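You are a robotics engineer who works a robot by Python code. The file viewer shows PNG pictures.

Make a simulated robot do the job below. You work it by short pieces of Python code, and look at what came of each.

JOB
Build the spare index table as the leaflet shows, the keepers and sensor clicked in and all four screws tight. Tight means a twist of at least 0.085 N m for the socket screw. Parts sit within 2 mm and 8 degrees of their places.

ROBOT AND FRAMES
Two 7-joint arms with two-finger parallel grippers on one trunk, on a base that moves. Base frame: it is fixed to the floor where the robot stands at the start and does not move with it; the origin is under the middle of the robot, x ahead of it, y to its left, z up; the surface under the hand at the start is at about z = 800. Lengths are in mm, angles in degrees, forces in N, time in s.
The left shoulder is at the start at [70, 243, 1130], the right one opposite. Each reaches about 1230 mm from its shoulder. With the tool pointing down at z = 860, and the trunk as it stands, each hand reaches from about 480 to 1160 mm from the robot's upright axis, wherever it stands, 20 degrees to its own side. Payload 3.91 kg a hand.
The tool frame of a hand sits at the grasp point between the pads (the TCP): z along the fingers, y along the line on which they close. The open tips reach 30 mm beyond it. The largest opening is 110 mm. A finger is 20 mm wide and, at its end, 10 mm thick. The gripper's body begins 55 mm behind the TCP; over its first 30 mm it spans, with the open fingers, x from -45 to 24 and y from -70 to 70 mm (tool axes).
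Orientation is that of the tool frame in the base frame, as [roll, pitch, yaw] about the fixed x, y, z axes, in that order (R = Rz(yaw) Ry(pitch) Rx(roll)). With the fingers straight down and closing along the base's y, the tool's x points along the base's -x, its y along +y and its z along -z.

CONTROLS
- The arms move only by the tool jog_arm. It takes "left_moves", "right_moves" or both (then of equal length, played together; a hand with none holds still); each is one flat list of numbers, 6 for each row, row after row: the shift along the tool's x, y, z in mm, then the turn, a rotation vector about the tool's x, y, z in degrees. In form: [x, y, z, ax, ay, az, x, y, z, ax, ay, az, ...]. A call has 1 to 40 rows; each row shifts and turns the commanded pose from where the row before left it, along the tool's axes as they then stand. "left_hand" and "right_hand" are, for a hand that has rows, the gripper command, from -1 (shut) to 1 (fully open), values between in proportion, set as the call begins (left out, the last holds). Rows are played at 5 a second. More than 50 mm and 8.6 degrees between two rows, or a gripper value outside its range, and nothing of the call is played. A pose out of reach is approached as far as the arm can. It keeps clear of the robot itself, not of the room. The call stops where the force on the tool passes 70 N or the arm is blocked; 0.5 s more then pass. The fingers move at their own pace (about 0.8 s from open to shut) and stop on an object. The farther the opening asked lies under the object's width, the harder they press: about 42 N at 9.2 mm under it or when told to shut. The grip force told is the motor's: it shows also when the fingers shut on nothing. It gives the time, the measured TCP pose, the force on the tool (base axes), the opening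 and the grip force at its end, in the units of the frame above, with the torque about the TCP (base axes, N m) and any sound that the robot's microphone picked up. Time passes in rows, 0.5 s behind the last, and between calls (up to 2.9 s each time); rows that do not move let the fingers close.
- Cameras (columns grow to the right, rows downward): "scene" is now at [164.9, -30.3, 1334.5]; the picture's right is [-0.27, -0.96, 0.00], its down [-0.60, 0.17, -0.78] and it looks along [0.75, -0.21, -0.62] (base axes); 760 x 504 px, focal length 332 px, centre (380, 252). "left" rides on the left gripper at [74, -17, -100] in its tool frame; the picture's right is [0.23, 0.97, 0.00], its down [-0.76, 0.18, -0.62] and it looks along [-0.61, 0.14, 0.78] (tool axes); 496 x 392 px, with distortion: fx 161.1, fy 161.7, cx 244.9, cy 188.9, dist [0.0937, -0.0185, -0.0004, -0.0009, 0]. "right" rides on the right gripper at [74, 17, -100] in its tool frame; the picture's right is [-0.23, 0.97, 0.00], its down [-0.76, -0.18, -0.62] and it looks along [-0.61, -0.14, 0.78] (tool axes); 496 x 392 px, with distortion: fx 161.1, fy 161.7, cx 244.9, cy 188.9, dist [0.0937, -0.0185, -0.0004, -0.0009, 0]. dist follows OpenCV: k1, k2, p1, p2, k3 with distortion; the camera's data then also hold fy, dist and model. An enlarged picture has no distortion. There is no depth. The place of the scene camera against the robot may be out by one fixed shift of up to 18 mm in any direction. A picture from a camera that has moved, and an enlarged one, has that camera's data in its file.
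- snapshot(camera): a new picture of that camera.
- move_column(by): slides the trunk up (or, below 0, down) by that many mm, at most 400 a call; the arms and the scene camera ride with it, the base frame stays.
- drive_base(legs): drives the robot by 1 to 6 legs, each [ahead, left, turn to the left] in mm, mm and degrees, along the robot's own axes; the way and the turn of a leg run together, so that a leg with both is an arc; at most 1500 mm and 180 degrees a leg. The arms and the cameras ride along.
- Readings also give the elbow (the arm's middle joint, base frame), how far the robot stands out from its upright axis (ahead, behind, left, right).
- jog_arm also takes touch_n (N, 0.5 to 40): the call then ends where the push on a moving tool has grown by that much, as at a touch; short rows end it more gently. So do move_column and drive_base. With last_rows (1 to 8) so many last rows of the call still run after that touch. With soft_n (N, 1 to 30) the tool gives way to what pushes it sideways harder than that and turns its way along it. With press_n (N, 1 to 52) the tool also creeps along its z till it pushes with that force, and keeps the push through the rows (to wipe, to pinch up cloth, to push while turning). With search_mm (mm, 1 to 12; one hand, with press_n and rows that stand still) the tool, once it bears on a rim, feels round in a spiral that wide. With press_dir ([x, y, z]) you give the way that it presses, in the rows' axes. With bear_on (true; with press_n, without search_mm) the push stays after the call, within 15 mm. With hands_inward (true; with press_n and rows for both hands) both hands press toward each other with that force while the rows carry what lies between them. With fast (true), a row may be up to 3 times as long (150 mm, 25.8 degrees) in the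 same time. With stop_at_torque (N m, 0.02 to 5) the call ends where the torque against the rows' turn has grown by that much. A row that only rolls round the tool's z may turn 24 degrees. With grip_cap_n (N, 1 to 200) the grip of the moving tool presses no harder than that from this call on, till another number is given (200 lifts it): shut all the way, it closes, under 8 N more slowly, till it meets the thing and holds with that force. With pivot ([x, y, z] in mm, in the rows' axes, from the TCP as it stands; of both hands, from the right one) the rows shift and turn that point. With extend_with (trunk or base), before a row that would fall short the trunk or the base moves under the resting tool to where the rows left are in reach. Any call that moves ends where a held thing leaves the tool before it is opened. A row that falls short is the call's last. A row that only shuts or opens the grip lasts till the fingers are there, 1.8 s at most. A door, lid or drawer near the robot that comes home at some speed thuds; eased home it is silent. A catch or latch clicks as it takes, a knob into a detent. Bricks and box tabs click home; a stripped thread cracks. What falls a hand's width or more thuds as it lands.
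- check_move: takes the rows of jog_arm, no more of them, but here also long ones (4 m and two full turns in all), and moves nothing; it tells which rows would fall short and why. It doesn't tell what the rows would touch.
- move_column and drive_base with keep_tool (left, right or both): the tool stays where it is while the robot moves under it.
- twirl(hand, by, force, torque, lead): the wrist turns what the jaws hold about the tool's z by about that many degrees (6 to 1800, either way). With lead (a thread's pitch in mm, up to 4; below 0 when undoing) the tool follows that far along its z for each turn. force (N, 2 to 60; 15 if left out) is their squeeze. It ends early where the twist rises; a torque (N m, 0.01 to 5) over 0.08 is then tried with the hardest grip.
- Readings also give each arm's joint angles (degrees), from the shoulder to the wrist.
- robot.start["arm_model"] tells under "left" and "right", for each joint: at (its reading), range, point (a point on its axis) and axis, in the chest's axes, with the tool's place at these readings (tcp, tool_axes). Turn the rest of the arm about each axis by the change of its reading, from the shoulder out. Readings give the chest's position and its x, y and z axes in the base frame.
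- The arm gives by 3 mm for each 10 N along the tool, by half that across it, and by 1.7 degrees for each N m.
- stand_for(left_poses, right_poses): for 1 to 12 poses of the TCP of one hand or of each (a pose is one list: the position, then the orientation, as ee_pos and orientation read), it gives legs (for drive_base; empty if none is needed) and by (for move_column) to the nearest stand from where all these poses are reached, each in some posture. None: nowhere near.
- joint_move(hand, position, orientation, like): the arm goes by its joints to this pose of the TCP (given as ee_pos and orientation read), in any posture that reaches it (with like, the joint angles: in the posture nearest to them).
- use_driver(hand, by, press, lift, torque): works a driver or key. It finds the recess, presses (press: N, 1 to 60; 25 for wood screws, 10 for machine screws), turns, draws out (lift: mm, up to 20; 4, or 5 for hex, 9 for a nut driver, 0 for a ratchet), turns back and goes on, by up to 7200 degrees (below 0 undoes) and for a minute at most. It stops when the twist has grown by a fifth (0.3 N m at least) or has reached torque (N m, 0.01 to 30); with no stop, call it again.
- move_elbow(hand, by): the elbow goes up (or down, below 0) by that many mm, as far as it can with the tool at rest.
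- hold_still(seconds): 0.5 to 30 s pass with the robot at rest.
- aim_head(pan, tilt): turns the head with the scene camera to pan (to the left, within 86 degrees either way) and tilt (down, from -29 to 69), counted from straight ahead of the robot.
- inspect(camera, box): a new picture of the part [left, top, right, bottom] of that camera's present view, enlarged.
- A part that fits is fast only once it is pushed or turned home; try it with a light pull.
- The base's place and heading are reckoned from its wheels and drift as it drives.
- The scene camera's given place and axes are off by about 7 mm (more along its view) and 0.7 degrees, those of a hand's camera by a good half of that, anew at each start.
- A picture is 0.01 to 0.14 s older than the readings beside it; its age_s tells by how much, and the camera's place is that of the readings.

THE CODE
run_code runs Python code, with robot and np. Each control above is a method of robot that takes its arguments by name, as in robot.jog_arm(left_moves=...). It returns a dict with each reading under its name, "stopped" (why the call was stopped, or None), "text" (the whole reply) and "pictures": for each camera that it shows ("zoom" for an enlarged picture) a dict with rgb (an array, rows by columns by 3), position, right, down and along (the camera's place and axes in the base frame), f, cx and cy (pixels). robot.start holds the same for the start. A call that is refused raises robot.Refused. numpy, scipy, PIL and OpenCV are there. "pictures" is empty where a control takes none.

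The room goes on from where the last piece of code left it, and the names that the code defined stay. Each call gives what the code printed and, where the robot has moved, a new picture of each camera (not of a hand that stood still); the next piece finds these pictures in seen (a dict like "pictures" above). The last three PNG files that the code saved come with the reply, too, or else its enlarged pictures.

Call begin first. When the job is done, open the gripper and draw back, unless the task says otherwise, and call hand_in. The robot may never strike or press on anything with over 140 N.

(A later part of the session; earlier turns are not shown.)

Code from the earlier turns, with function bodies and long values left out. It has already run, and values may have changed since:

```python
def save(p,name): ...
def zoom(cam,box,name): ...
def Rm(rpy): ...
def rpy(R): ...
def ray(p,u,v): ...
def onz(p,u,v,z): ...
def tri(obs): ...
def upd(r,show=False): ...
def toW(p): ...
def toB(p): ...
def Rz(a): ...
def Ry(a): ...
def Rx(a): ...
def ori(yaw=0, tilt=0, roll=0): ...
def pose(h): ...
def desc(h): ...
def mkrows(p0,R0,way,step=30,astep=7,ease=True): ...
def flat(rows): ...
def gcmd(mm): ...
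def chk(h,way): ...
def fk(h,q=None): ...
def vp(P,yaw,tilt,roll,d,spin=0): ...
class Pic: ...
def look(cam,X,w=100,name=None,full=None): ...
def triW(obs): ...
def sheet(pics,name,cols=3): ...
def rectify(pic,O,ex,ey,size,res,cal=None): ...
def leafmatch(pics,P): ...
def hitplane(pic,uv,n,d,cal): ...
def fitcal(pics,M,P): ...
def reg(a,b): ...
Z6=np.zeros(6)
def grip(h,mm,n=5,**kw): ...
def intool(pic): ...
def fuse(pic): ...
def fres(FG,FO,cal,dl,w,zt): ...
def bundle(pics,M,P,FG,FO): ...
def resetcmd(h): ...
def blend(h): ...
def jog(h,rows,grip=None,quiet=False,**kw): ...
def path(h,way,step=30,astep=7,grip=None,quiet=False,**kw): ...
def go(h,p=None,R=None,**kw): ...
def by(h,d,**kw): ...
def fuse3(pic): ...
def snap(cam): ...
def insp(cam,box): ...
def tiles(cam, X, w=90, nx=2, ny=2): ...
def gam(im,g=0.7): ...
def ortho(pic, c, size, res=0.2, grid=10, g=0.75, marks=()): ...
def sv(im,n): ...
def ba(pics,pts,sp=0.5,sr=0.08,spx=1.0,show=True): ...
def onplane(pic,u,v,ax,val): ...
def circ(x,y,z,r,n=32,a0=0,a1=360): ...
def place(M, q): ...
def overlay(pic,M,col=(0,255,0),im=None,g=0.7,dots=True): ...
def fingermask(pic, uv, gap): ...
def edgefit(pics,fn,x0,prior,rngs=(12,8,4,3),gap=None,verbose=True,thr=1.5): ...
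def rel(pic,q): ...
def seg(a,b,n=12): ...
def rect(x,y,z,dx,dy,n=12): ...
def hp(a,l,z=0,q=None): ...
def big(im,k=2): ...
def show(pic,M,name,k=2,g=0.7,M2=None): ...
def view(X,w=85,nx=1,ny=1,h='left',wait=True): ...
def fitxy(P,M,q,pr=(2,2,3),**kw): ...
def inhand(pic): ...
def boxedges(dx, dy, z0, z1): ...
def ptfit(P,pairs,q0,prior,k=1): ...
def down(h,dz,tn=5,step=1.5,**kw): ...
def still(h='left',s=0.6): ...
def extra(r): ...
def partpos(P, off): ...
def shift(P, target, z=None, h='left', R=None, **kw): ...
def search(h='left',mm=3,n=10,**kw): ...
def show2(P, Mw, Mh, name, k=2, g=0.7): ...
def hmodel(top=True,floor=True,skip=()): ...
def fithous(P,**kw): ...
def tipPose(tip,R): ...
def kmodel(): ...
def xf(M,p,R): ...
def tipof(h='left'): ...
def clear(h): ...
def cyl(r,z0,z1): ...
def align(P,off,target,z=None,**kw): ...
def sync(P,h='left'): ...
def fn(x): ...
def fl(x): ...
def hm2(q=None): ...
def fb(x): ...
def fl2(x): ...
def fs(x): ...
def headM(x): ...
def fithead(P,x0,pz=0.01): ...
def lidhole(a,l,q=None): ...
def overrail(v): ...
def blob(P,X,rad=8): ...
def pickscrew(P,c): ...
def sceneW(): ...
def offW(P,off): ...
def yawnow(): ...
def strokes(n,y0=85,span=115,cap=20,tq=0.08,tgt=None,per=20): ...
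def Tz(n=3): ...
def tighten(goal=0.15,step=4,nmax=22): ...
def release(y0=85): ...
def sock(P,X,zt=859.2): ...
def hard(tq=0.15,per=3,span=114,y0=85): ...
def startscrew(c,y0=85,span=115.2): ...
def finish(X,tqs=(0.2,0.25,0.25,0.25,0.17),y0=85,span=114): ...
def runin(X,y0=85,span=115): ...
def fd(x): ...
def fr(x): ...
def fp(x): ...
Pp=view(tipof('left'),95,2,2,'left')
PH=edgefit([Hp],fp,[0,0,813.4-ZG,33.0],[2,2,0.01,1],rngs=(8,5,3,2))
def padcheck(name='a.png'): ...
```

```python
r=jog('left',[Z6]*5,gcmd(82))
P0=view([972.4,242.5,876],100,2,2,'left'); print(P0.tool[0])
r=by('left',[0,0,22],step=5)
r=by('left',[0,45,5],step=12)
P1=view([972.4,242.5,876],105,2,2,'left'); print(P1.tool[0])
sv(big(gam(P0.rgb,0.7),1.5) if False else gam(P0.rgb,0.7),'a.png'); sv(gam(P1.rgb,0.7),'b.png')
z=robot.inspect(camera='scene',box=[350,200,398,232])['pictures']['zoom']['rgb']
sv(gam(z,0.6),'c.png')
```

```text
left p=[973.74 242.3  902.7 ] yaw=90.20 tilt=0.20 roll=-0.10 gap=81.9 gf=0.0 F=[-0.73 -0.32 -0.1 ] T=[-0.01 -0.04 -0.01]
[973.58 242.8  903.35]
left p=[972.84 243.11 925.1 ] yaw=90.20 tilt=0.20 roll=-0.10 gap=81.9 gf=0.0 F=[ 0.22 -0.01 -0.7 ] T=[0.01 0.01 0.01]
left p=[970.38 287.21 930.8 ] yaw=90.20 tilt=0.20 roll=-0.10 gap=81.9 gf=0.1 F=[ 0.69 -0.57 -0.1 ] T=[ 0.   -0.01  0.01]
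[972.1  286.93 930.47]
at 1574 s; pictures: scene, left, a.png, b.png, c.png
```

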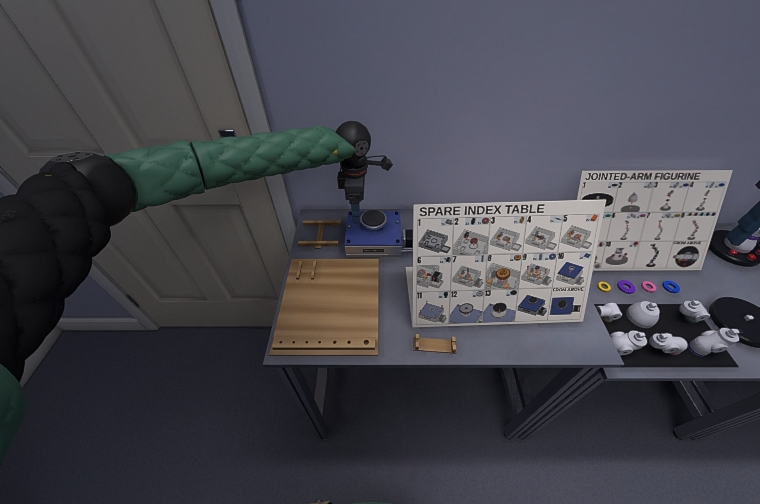

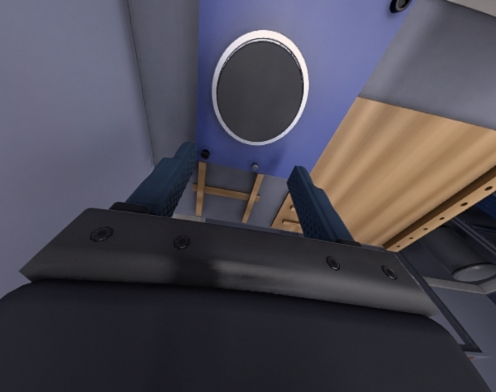

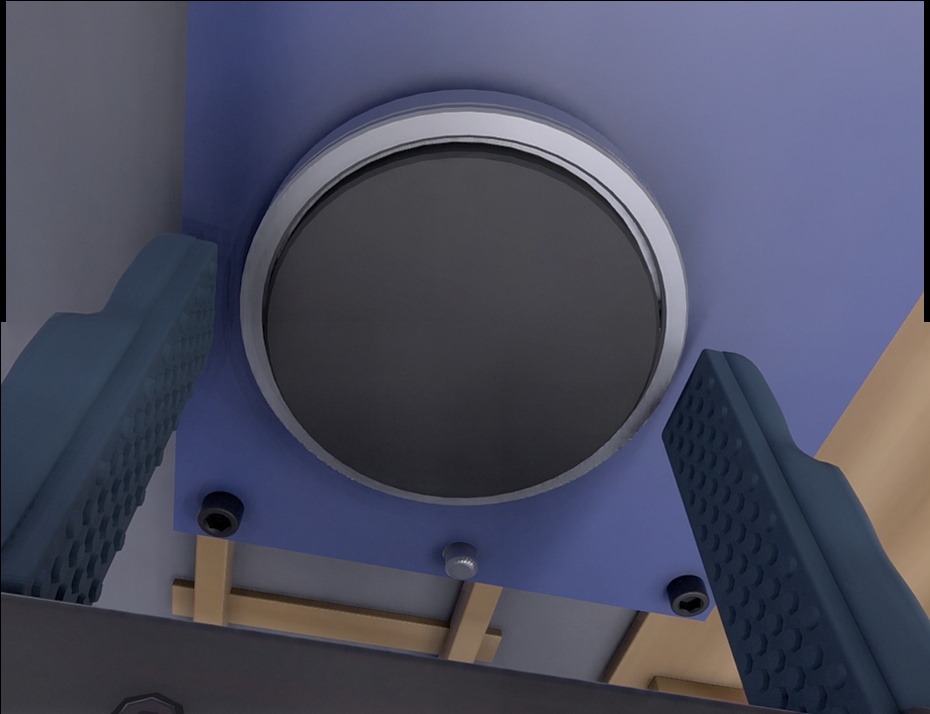

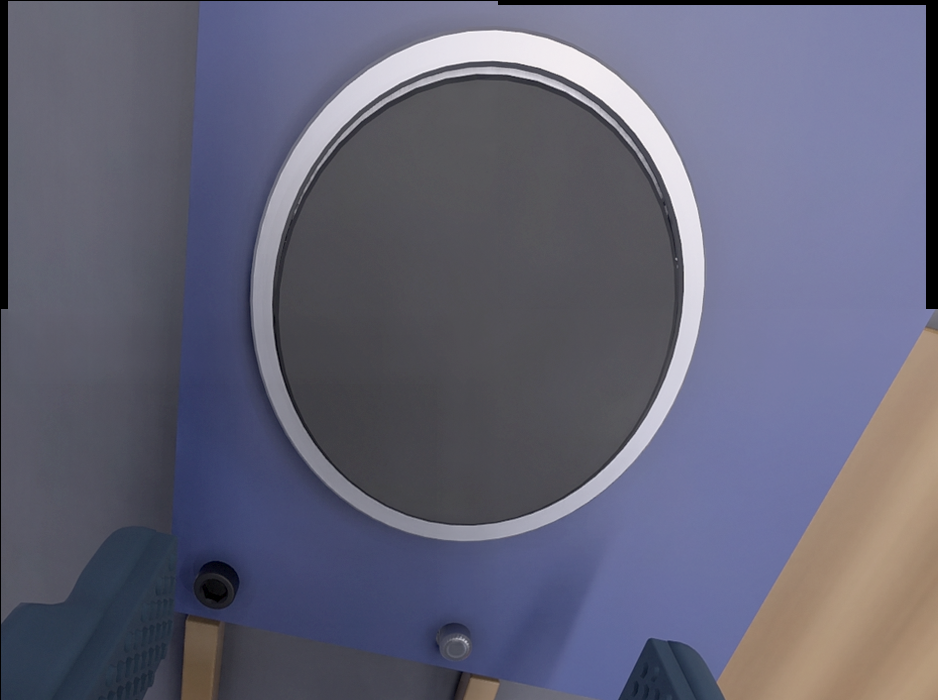

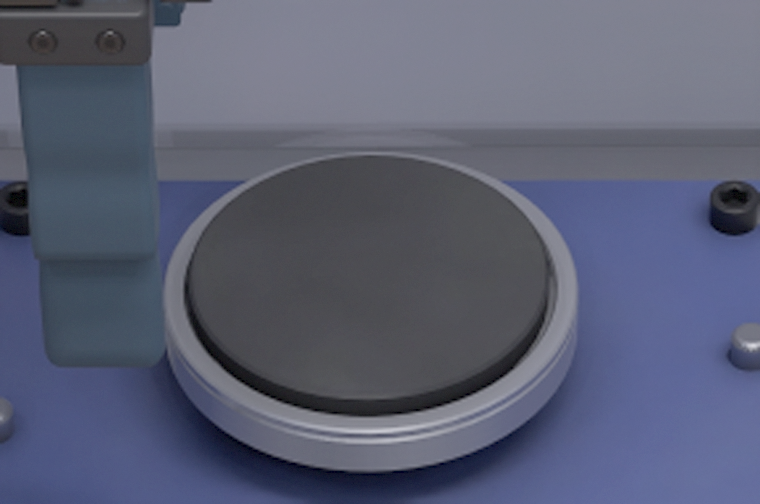

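```python
sync(P1)
r=path('left',[([950,270,935],ori(30,0,0)),([975,242,925],ori(0,0,0))],step=10)
P2=view([972.4,242.5,876],105,2,2,'left'); print(P2.tool[0])
r=path('left',[([930,300,935],ori(90,0,0)),([920,280,935],ori(180,0,0)),([965,240,925],ori(265,0,0))],step=12)
P3=view([972.4,242.5,876],105,2,2,'left'); print(P3.tool[0])
sv(gam(P2.rgb,0.6),'a.png'); sv(gam(P3.rgb,0.6),'b.png')
```

```text
left p=[975.09 242.45 925.  ] yaw=-0.40 tilt=0.20 roll=0.00 gap=81.9 gf=0.1 F=[-0.08  0.18  0.2 ] T=[ 0.01 -0.03 -0.02]
[975.3  242.42 925.42]
left p=[965.14 241.49 926.  ] yaw=-95.10 tilt=0.40 roll=0.00 gap=81.9 gf=0.1 F=[-0.09 -0.04  0.  ] T=[ 0.03 -0.01 -0.02]
[965.19 240.82 925.38]
at 1588 s; pictures: scene, left, a.png, b.png
```

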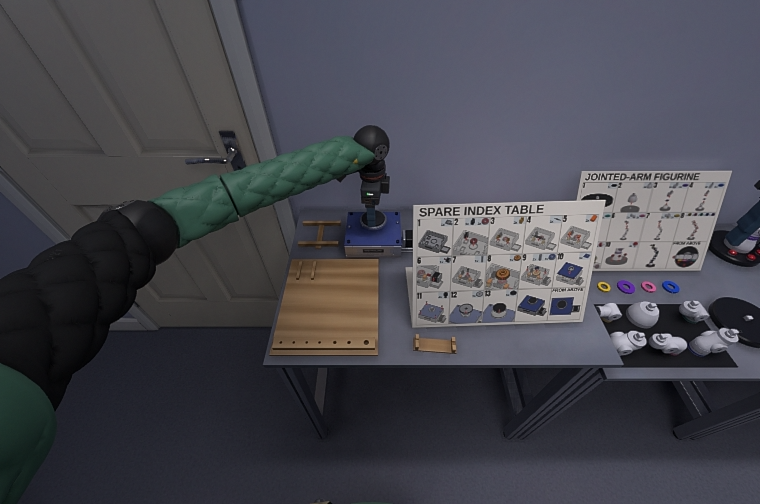

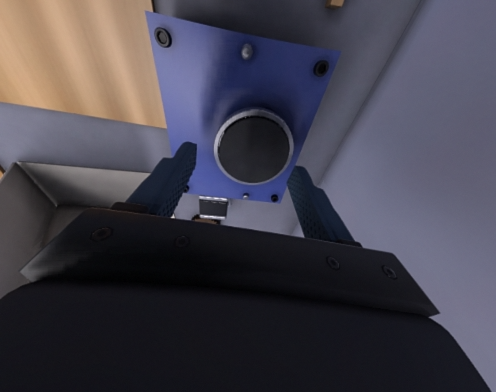

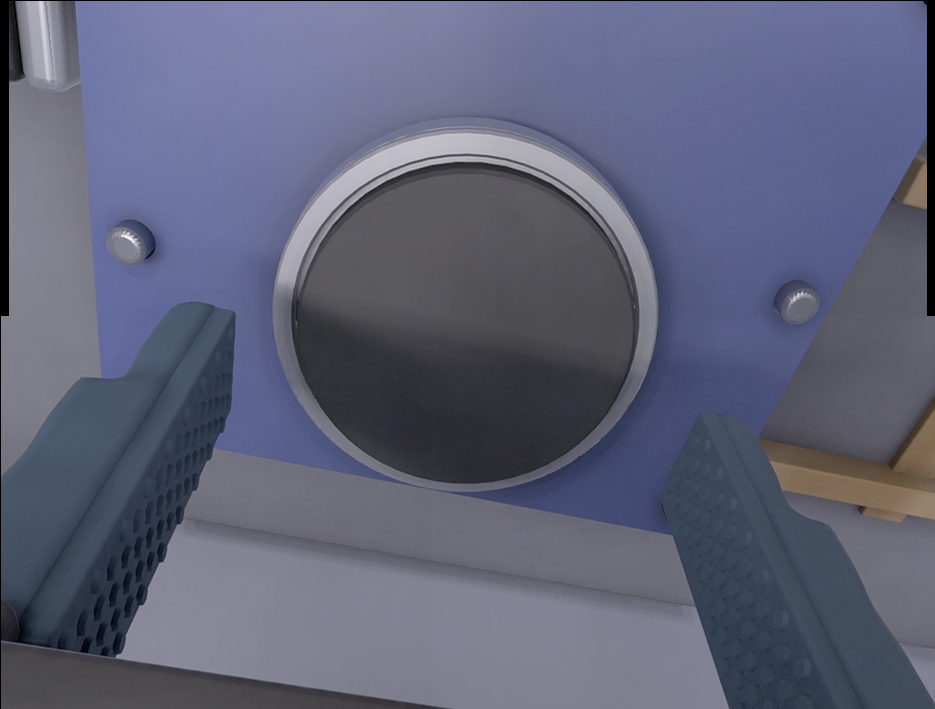

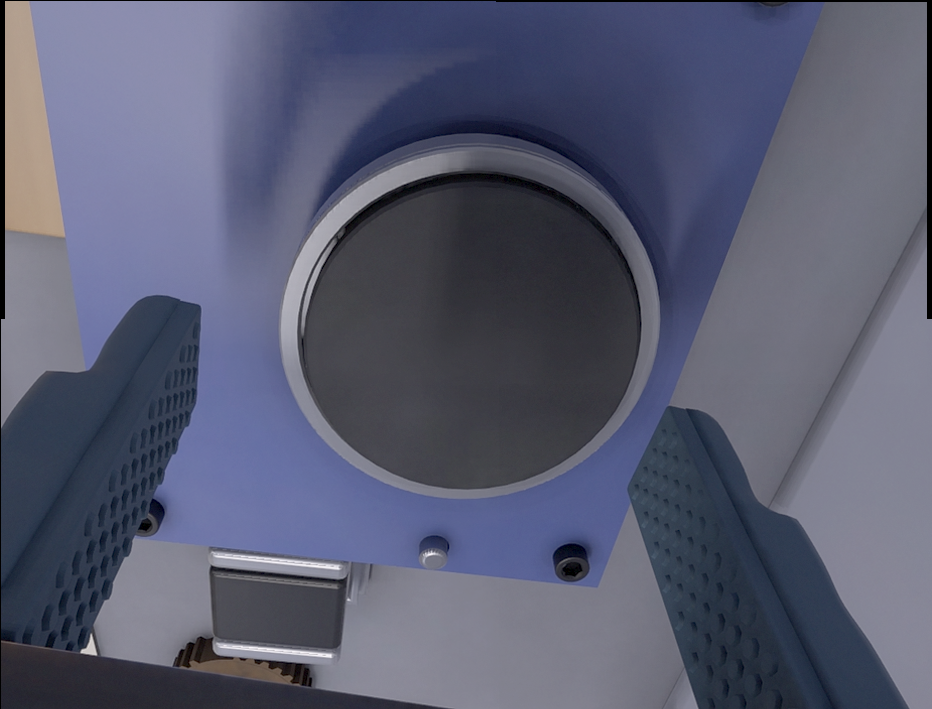

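```python
import copy
offs=[]
for Pk in (P0,P1,P2,P3):
    f2=lambda x:[circ(x[0],x[1],x[2],x[3],96)]
    best=None
    d=edgefit([Pk],f2,[972.8,242.2,873.6,38.3],[2,2,0.01,0.05],rngs=(6,4,3,2),verbose=True)
    p=edgefit([Pk],f2,[d[0]+0.3,d[1]+0.4,876.3,32.96],[2,2,0.01,0.05],rngs=(4,3,2,2),verbose=True)
    cam=Pk.tool[0]+Pk.tool[1]@np.array([74,-17,-100])
    g=(d[:2]-cam[:2])/(cam[2]-876.3)
    offs.append((p[:2]-d[:2],g)); print('off',p[:2]-d[:2],'g',g)
A=[];b=[]
for o,g in offs:
    A+= [[1,0,g[0]],[0,1,g[1]]]; b+=list(o)
s=np.linalg.lstsq(np.array(A),np.array(b),rcond=None)[0]; print('pad offset',s[:2],'top above rim',876.3+s[2]-873.6,'res',np.array(A)@s-b)
show(P3,f2(d)+f2(p),'a.png',k=2,g=0.6)
```

```text
fit [972.96 241.87 873.6   38.05] n 92 of 96 med|r| 0.28 in1px 0.90
fit [973.16 242.6  876.3   33.02] n 94 of 96 med|r| 0.22 in1px 0.89
off [0.2  0.73] g [-0.14  0.58]
fit [971.95 241.59 873.6   38.05] n 96 of 96 med|r| 0.15 in1px 0.98
fit [972.15 242.19 876.3   33.14] n 89 of 96 med|r| 0.42 in1px 0.83
off [0.2  0.59] g [-0.11  0.19]
fit [972.34 241.52 873.6   38.21] n 96 of 96 med|r| 0.30 in1px 0.89
fit [972.59 241.75 876.3   33.56] n 87 of 96 med|r| 0.13 in1px 0.86
off [0.25 0.23] g [0.48 0.11]
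fit [972.7  241.23 873.6   38.32] n 96 of 96 med|r| 0.52 in1px 0.80
fit [972.96 241.28 876.3   33.57] n 89 of 96 med|r| 0.22 in1px 0.90
off [0.26 0.04] g [ 0.12 -0.51]
pad offset [0.19 0.35] top above rim 3.178663400204414 res [-0.08 -0.09 -0.07 -0.15  0.17  0.18 -0.02  0.07]
at 1588 s; pictures: a.png
```

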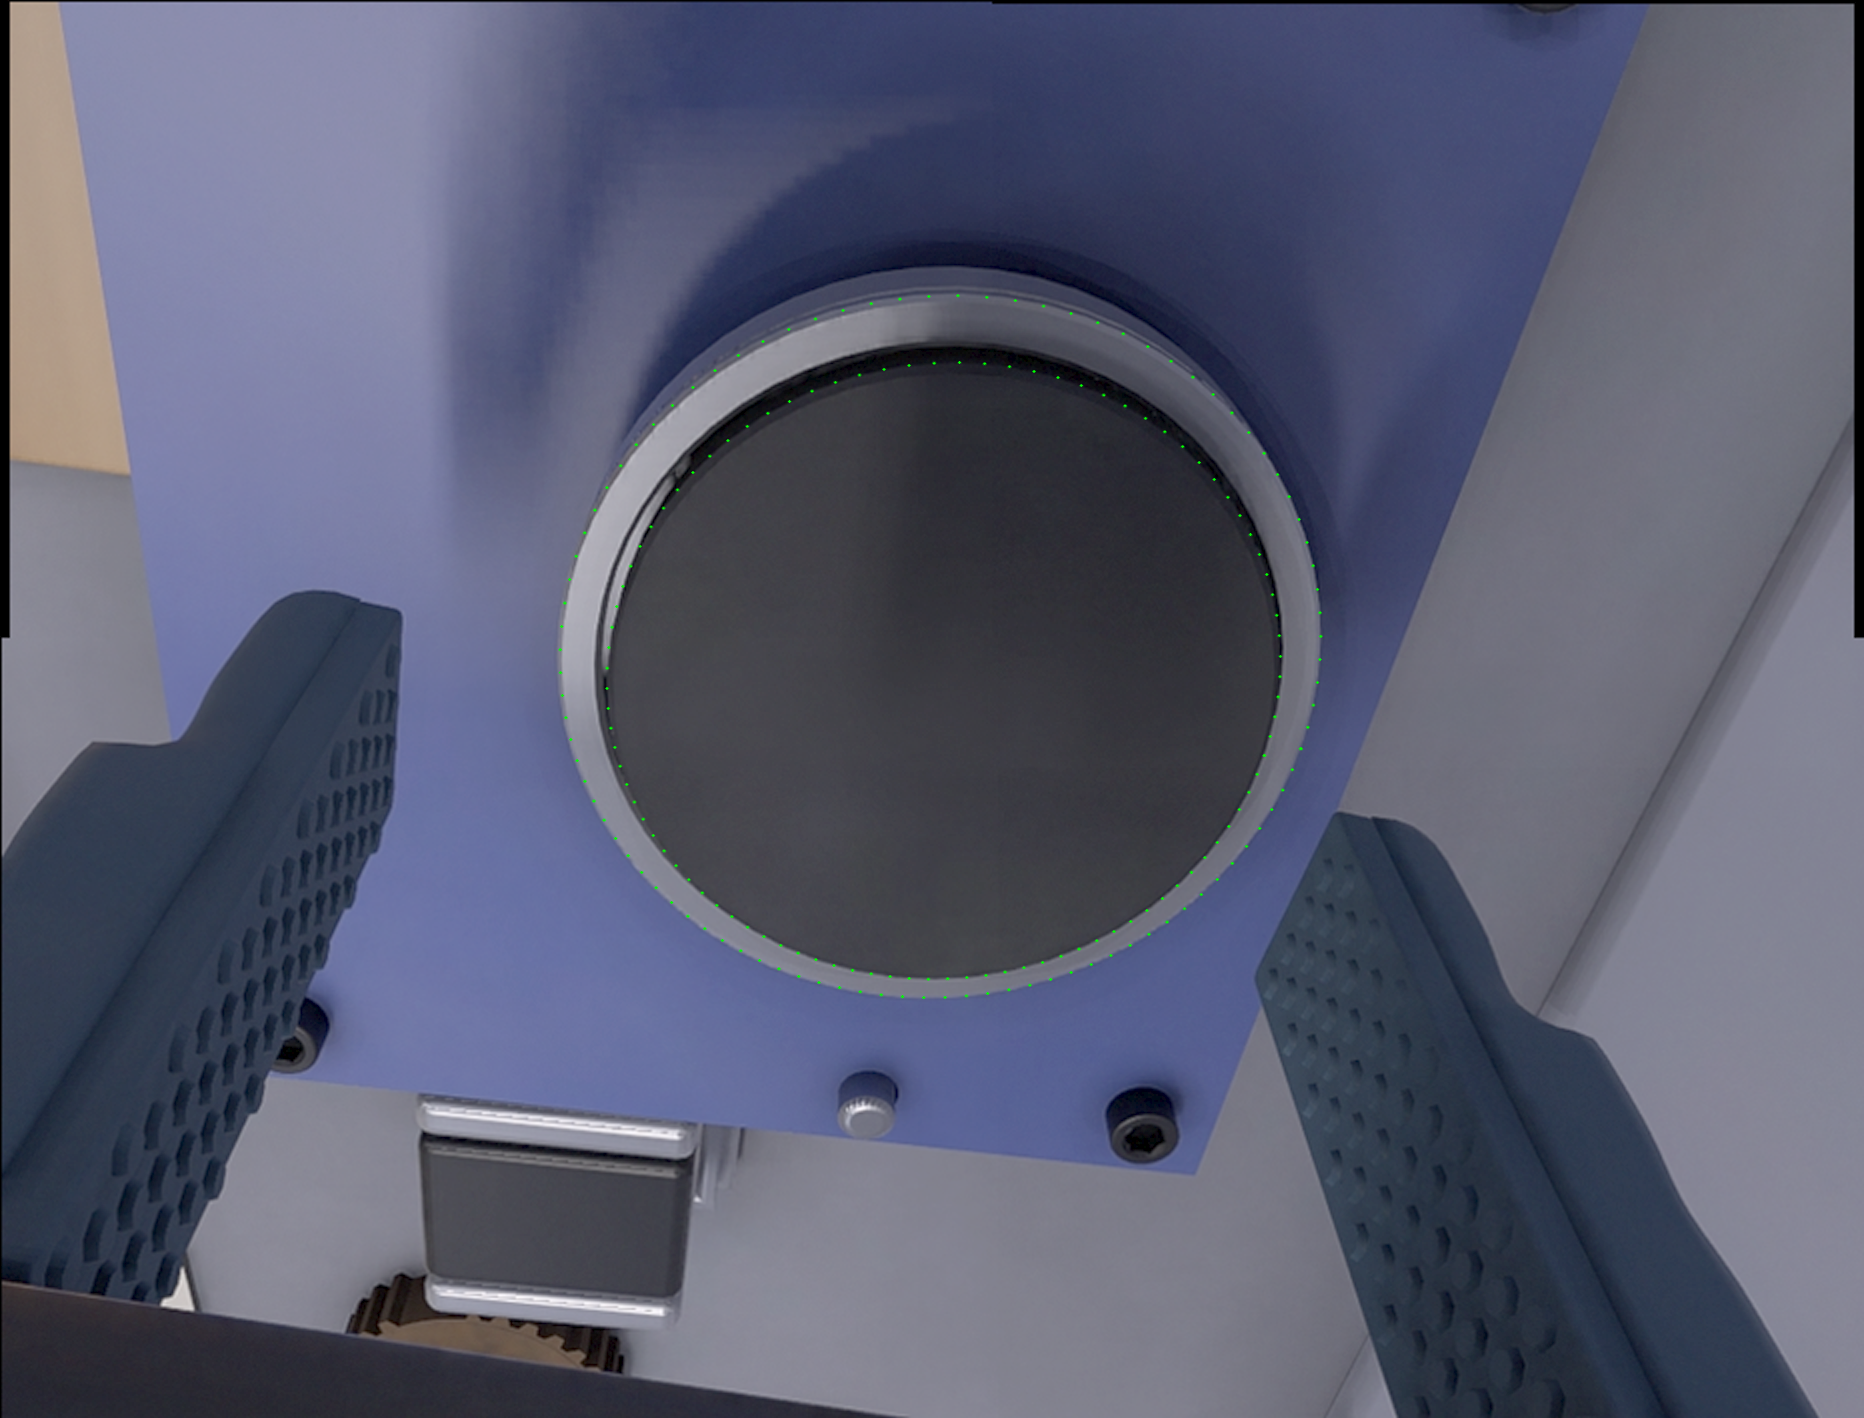

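```python
sync(P3)
r=path('left',[([940,260,935],ori(180,0,0)),([972.5,242.3,925],ori(90,0,0))],step=12,grip=gcmd(8))
r=down('left',24,tn=6,step=1.5)
r=jog('left',[Z6]*5,None,press_n=8)
P=view([972.4,242.5,876],100,1,1,'left'); print(P.tool[0], 'pad top',P.tool[0][2]-30)
resetcmd('left')
r=by('left',[0,0,30],step=6)
r=jog('left',[Z6]*2,gcmd(82))
r=go('left',[972,287,930.5],ori(90,0,0),step=12)
P4=view([972.4,242.5,876],105,2,2,'left'); print(P4.tool[0])
d=edgefit([P4],f2,[972.3,241.8,873.6,38.1],[2,2,0.01,0.05],rngs=(6,4,3,2))
p=edgefit([P4],f2,[d[0]+0.2,d[1]+0.5,876.3,33.1],[2,2,0.01,0.05],rngs=(4,3,2,2)); print('off',p[:2]-d[:2])
sv(gam(P4.rgb,0.7),'a.png')
```

```text
left p=[972.48 241.42 924.1 ] yaw=89.90 tilt=0.10 roll=-0.20 gap=7.9 gf=0.0 F=[ 0.42  0.29 -0.1 ] T=[-0.01 -0.01 -0.01]
  >> stopped in row 15 (left hand): the force on the tool changed by as much as was asked; the commanded pose now lies on the row's line, as far along as the tool got | 
left p=[973.45 241.96 908.7 ] yaw=90.10 tilt=0.10 roll=-0.10 gap=7.9 gf=0.2 F=[ 0.37 -0.6   0.4 ] T=[0.01 0.   0.02]
left p=[973.45 241.96 908.7 ] yaw=90.10 tilt=0.10 roll=-0.10 gap=8.0 gf=0.4 F=[-1.41  0.48  8.6 ] T=[ 0.02  0.08 -0.01]
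[973.72 241.93 909.05] pad top 879.047089060649
  (cmd/meas differ [-1.36 -0.38 -5.  ] )
left p=[972.09 241.58 933.7 ] yaw=90.10 tilt=0.20 roll=-0.20 gap=7.9 gf=0.0 F=[ 0.02 -0.54  0.3 ] T=[-0.    0.01  0.  ]
left p=[972.57 242.23 934.5 ] yaw=90.00 tilt=-0.20 roll=-0.10 gap=81.6 gf=0.0 F=[-0.45  0.02 -0.2 ] T=[0.03 0.   0.  ]
left p=[972.48 286.38 928.2 ] yaw=90.00 tilt=-0.20 roll=-0.10 gap=81.6 gf=0.0 F=[-0.4   0.15  0.2 ] T=[-0.04 -0.02  0.05]
[972.34 286.74 929.06]
fit [972.91 242.08 873.6   38.35] n 96 of 96 med|r| 0.11 in1px 0.98
fit [973.11 242.67 876.3   33.41] n 88 of 96 med|r| 0.42 in1px 0.83
off [0.2  0.59]
at 1604 s; pictures: scene, left, a.png
```

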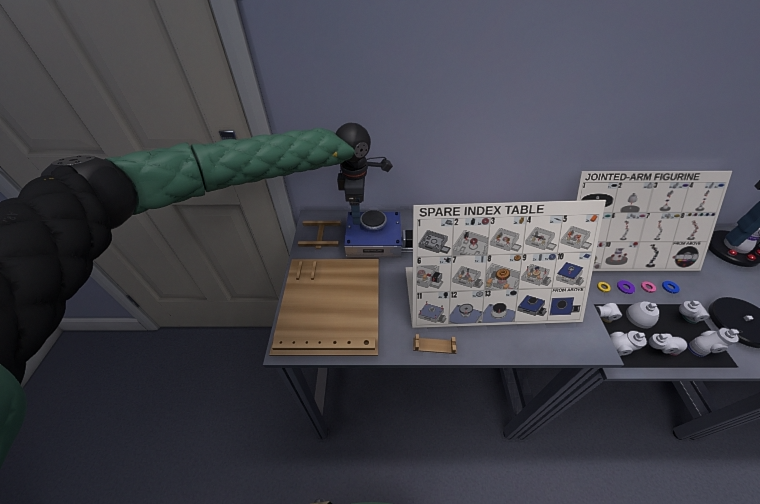

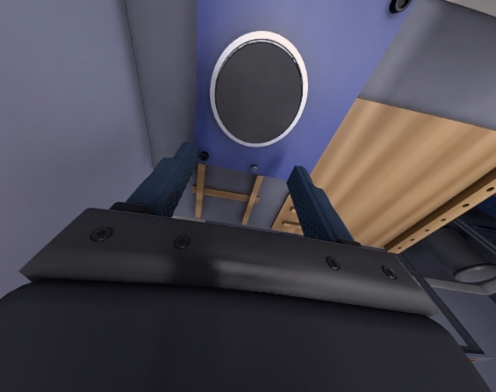

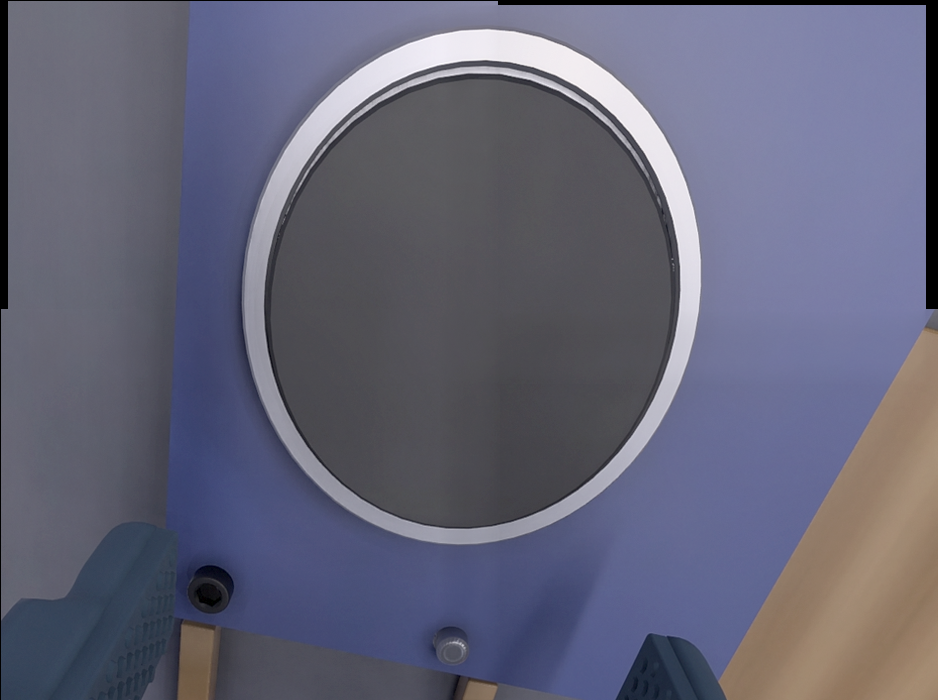

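```python
sync(P4)
r=path('left',[([950,330,925],ori(45,0,0)),([990,365,900],ori(0,0,0))],step=12)
P5=view([972.4,255,874],75,2,2,'left'); print(P5.tool[0])
sv(gam(P5.rgb,0.55),'a.png')
z=robot.inspect(camera='scene',box=[352,203,396,232])['pictures']['zoom']['rgb']
sv(gam(z,0.6),'b.png')
def f3(x):
    c=np.array(circ(0,0,0,x[3],96)); c[:,2]=c[:,0]*x[4]+c[:,1]*x[5]; return [c+np.array(x[:3])]
for Pk in (P0,P4):
    d=edgefit([Pk],f2,[972.8,242.2,873.6,38.3],[2,2,0.01,0.05],rngs=(6,4,3,2),verbose=False)
    q=edgefit([Pk],f3,[d[0]+0.2,d[1]+0.3,877.2,32.8,0,0],[2,2,0.01,0.5,0.05,0.05],rngs=(3,2,2,2),verbose=False)
    print('off',q[:2]-d[:2],'r',q[3],'tilt deg',np.degrees(q[4:6]))
```

```text
left p=[990.07 364.78 898.  ] yaw=-0.30 tilt=-0.10 roll=-0.40 gap=81.6 gf=0.1 F=[-0.1  -0.26  0.8 ] T=[0.01 0.05 0.01]
[990.09 364.7  898.72]
off [0.32 0.22] r 32.807290846982035 tilt deg [ 0.15 -0.13]
off [0.25 0.25] r 33.11692898126077 tilt deg [0.43 1.38]
at 1608 s; pictures: scene, left, a.png, b.png
```

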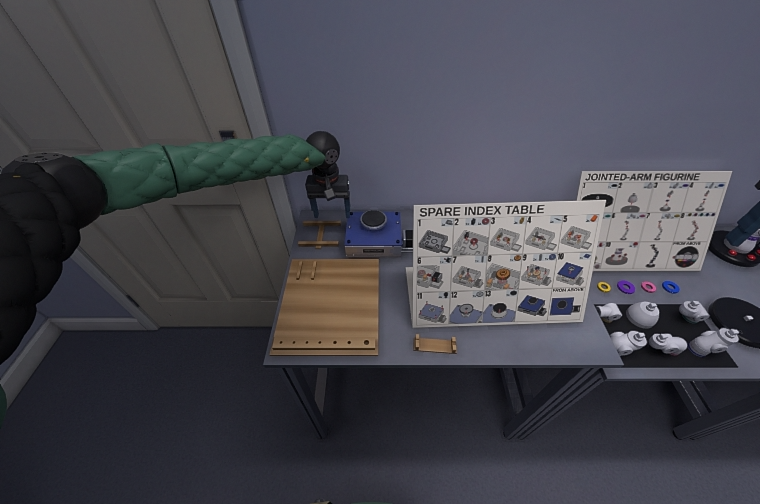

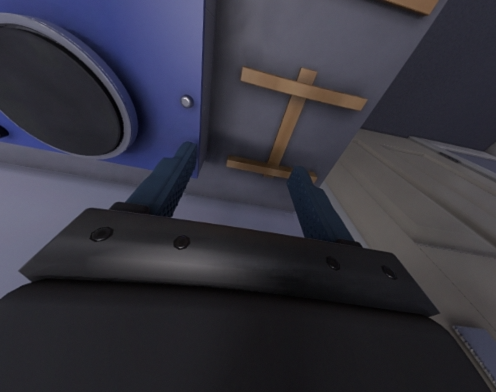

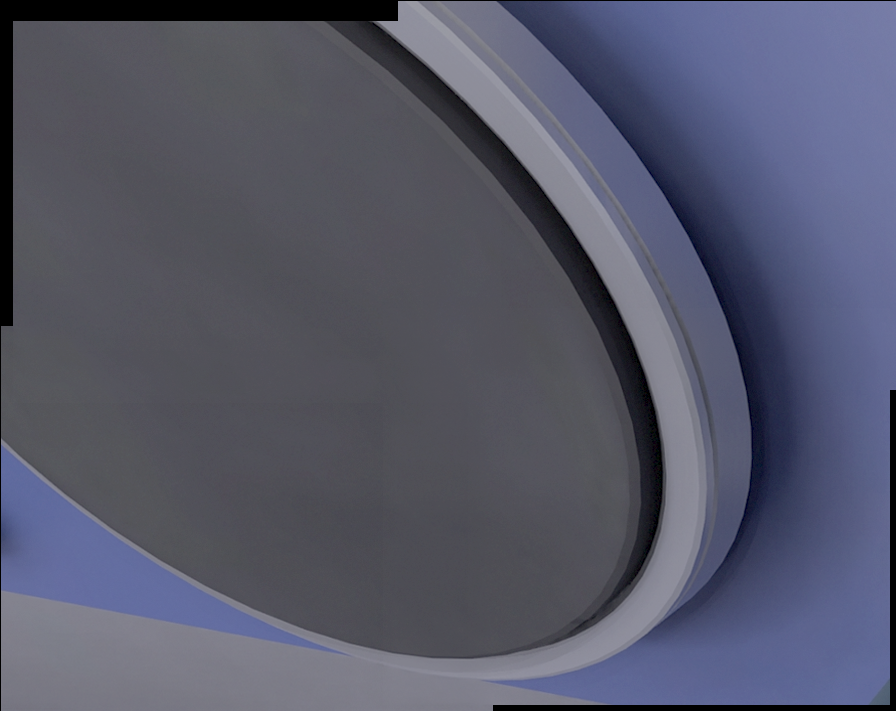

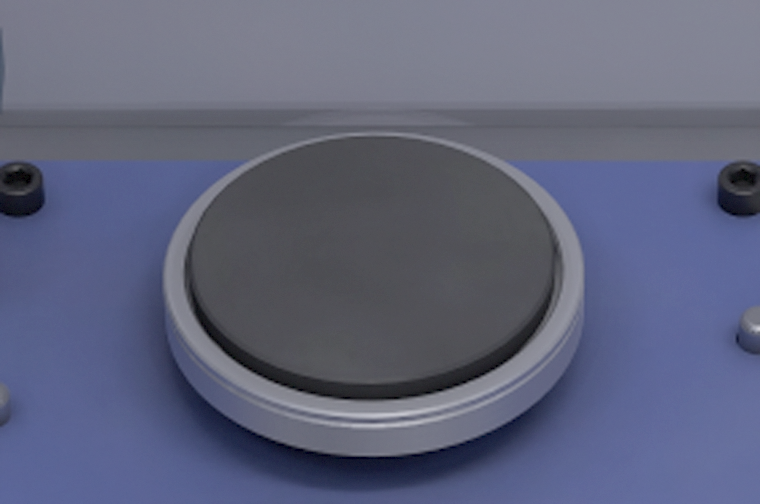

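```python
sync(P5)
r=path('left',[([960,350,950],ori(30,0,0)),([965,250,985],ori(90,0,0))],step=14,grip=1)
P6=view([956,215,850],330,2,2,'left'); print(P6.tool[0])
o=ortho(P6,[956,215,850],(300,220),0.25,20)
sv(o,'a.png')
z=robot.inspect(camera='scene',box=[335,195,425,265])['pictures']['zoom']['rgb']
sv(gam(z,0.7),'b.png')
```

```text
left p=[965.87 250.32 985.2 ] yaw=90.10 tilt=-0.10 roll=0.20 gap=109.9 gf=0.0 F=[1.04 0.13 0.2 ] T=[ 0.    0.   -0.04]
[965.66 249.97 984.55]
at 1612 s; pictures: scene, left, a.png, b.png
```

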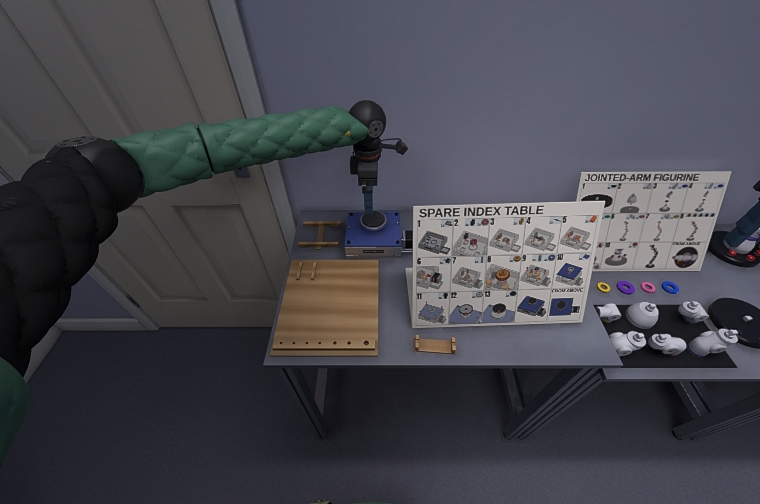

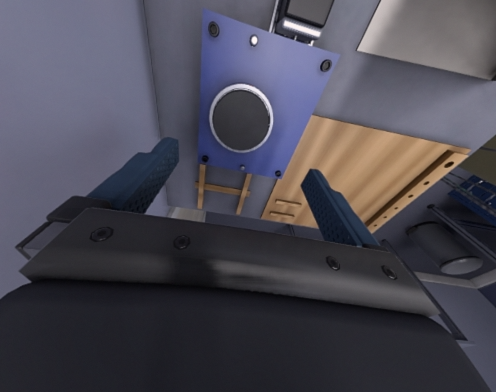

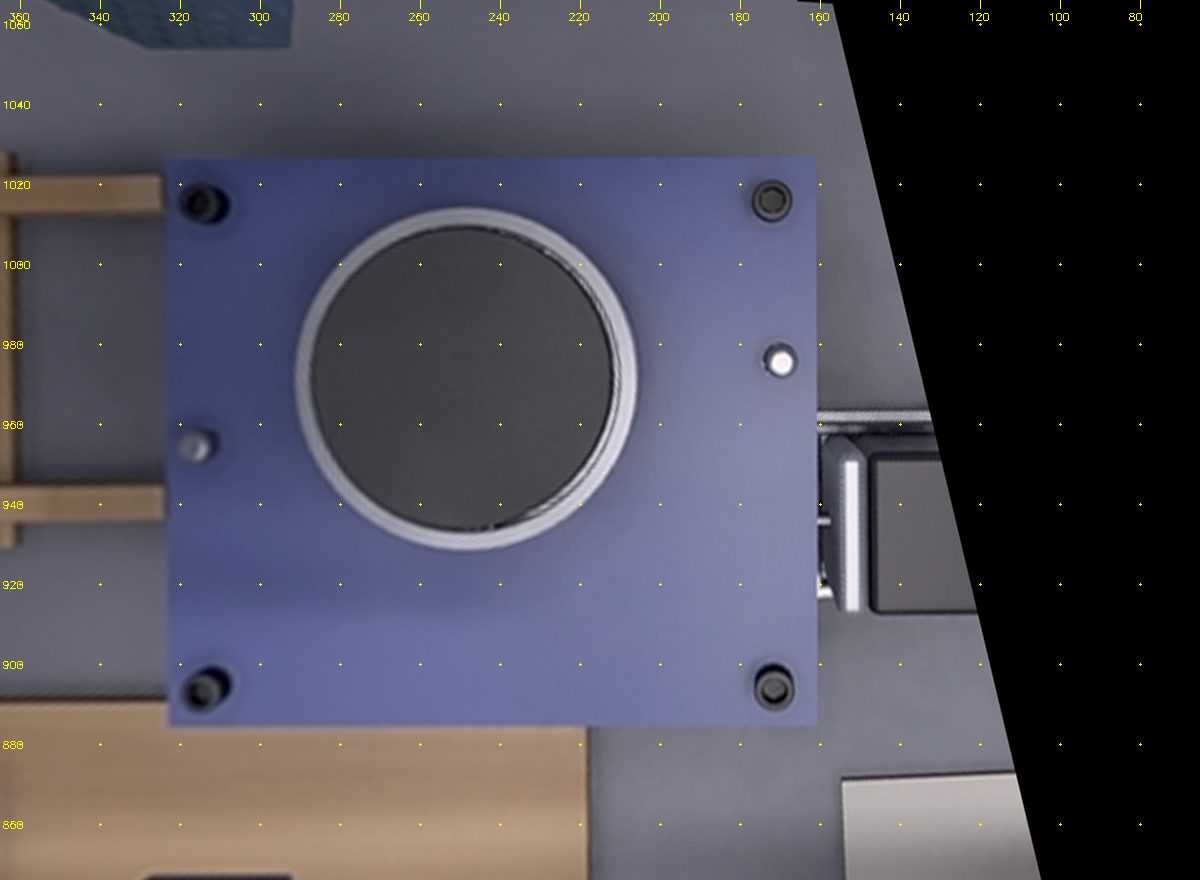

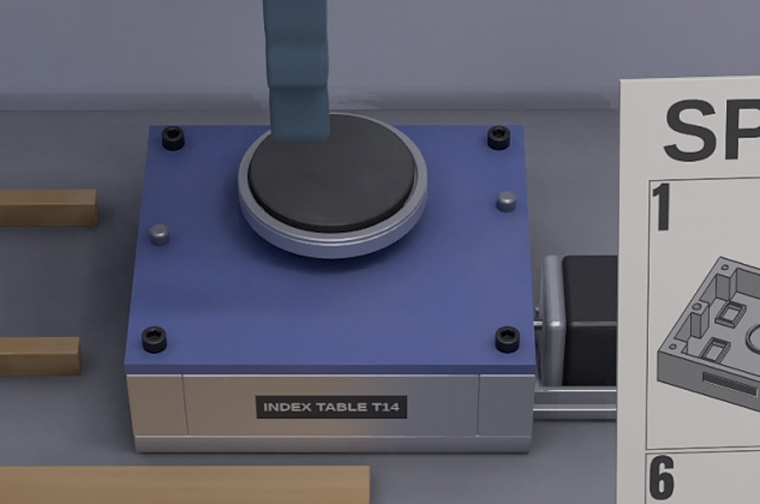

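```python
sync(P6)
way=[([900,370,1010],ori(90,0,0)),([680,420,1060],ori(60,0,0)),([600,430,1100],ori(30,0,0))]
print(chk('left',way))
r=path('left',way,step=20)
r=robot.hold_still(seconds=3); upd(r)
print(desc('left')); print(desc('right')); print(r.get('heard'))
z=robot.inspect(camera='scene',box=[335,195,425,265])['pictures']['zoom']['rgb']
sv(gam(z,0.7),'b.png')
```

```text
every row is in reach
left p=[ 599.96  432.68 1099.6 ] yaw=30.10 tilt=-0.00 roll=0.20 gap=109.9 gf=0.0 F=[ 0.39  0.61 -0.9 ] T=[-0.01  0.03  0.01]
left p=[ 600.3   432.39 1099.7 ] yaw=30.10 tilt=-0.00 roll=0.20 gap=109.9 gf=0.1 F=[ 0.46 -0.56 -0.1 ] T=[ 0.02 -0.   -0.01]
right p=[ 598.89 -348.7  1191.6 ] yaw=-10.10 tilt=-0.00 roll=-0.10 gap=57.7 gf=0.1 F=[ 0.43  0.52 -0.5 ] T=[-0.    0.01 -0.01]
None
at 1622 s; pictures: scene, left, b.png
```

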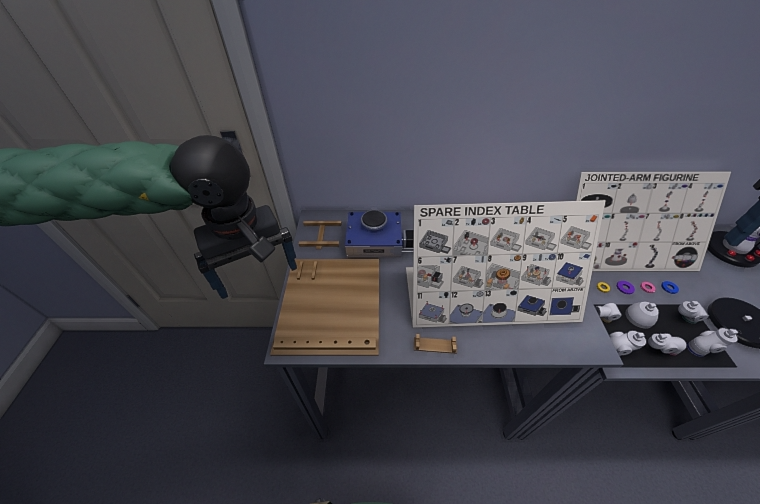

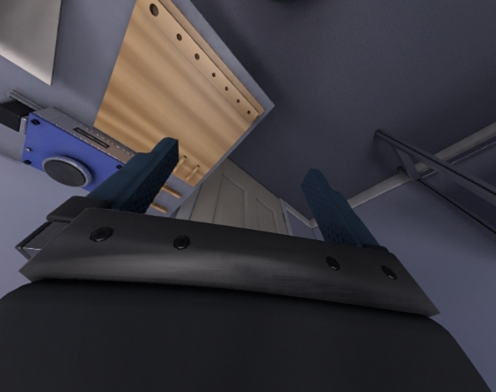

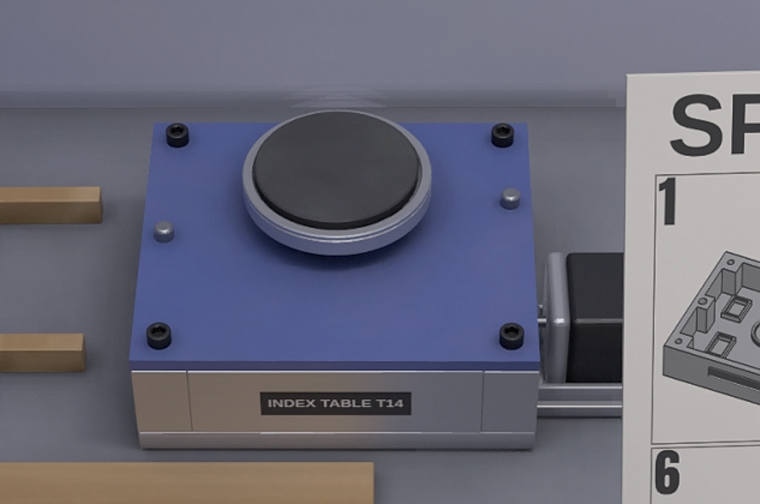

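Request:
hand_in()

```text
Handed in.
```

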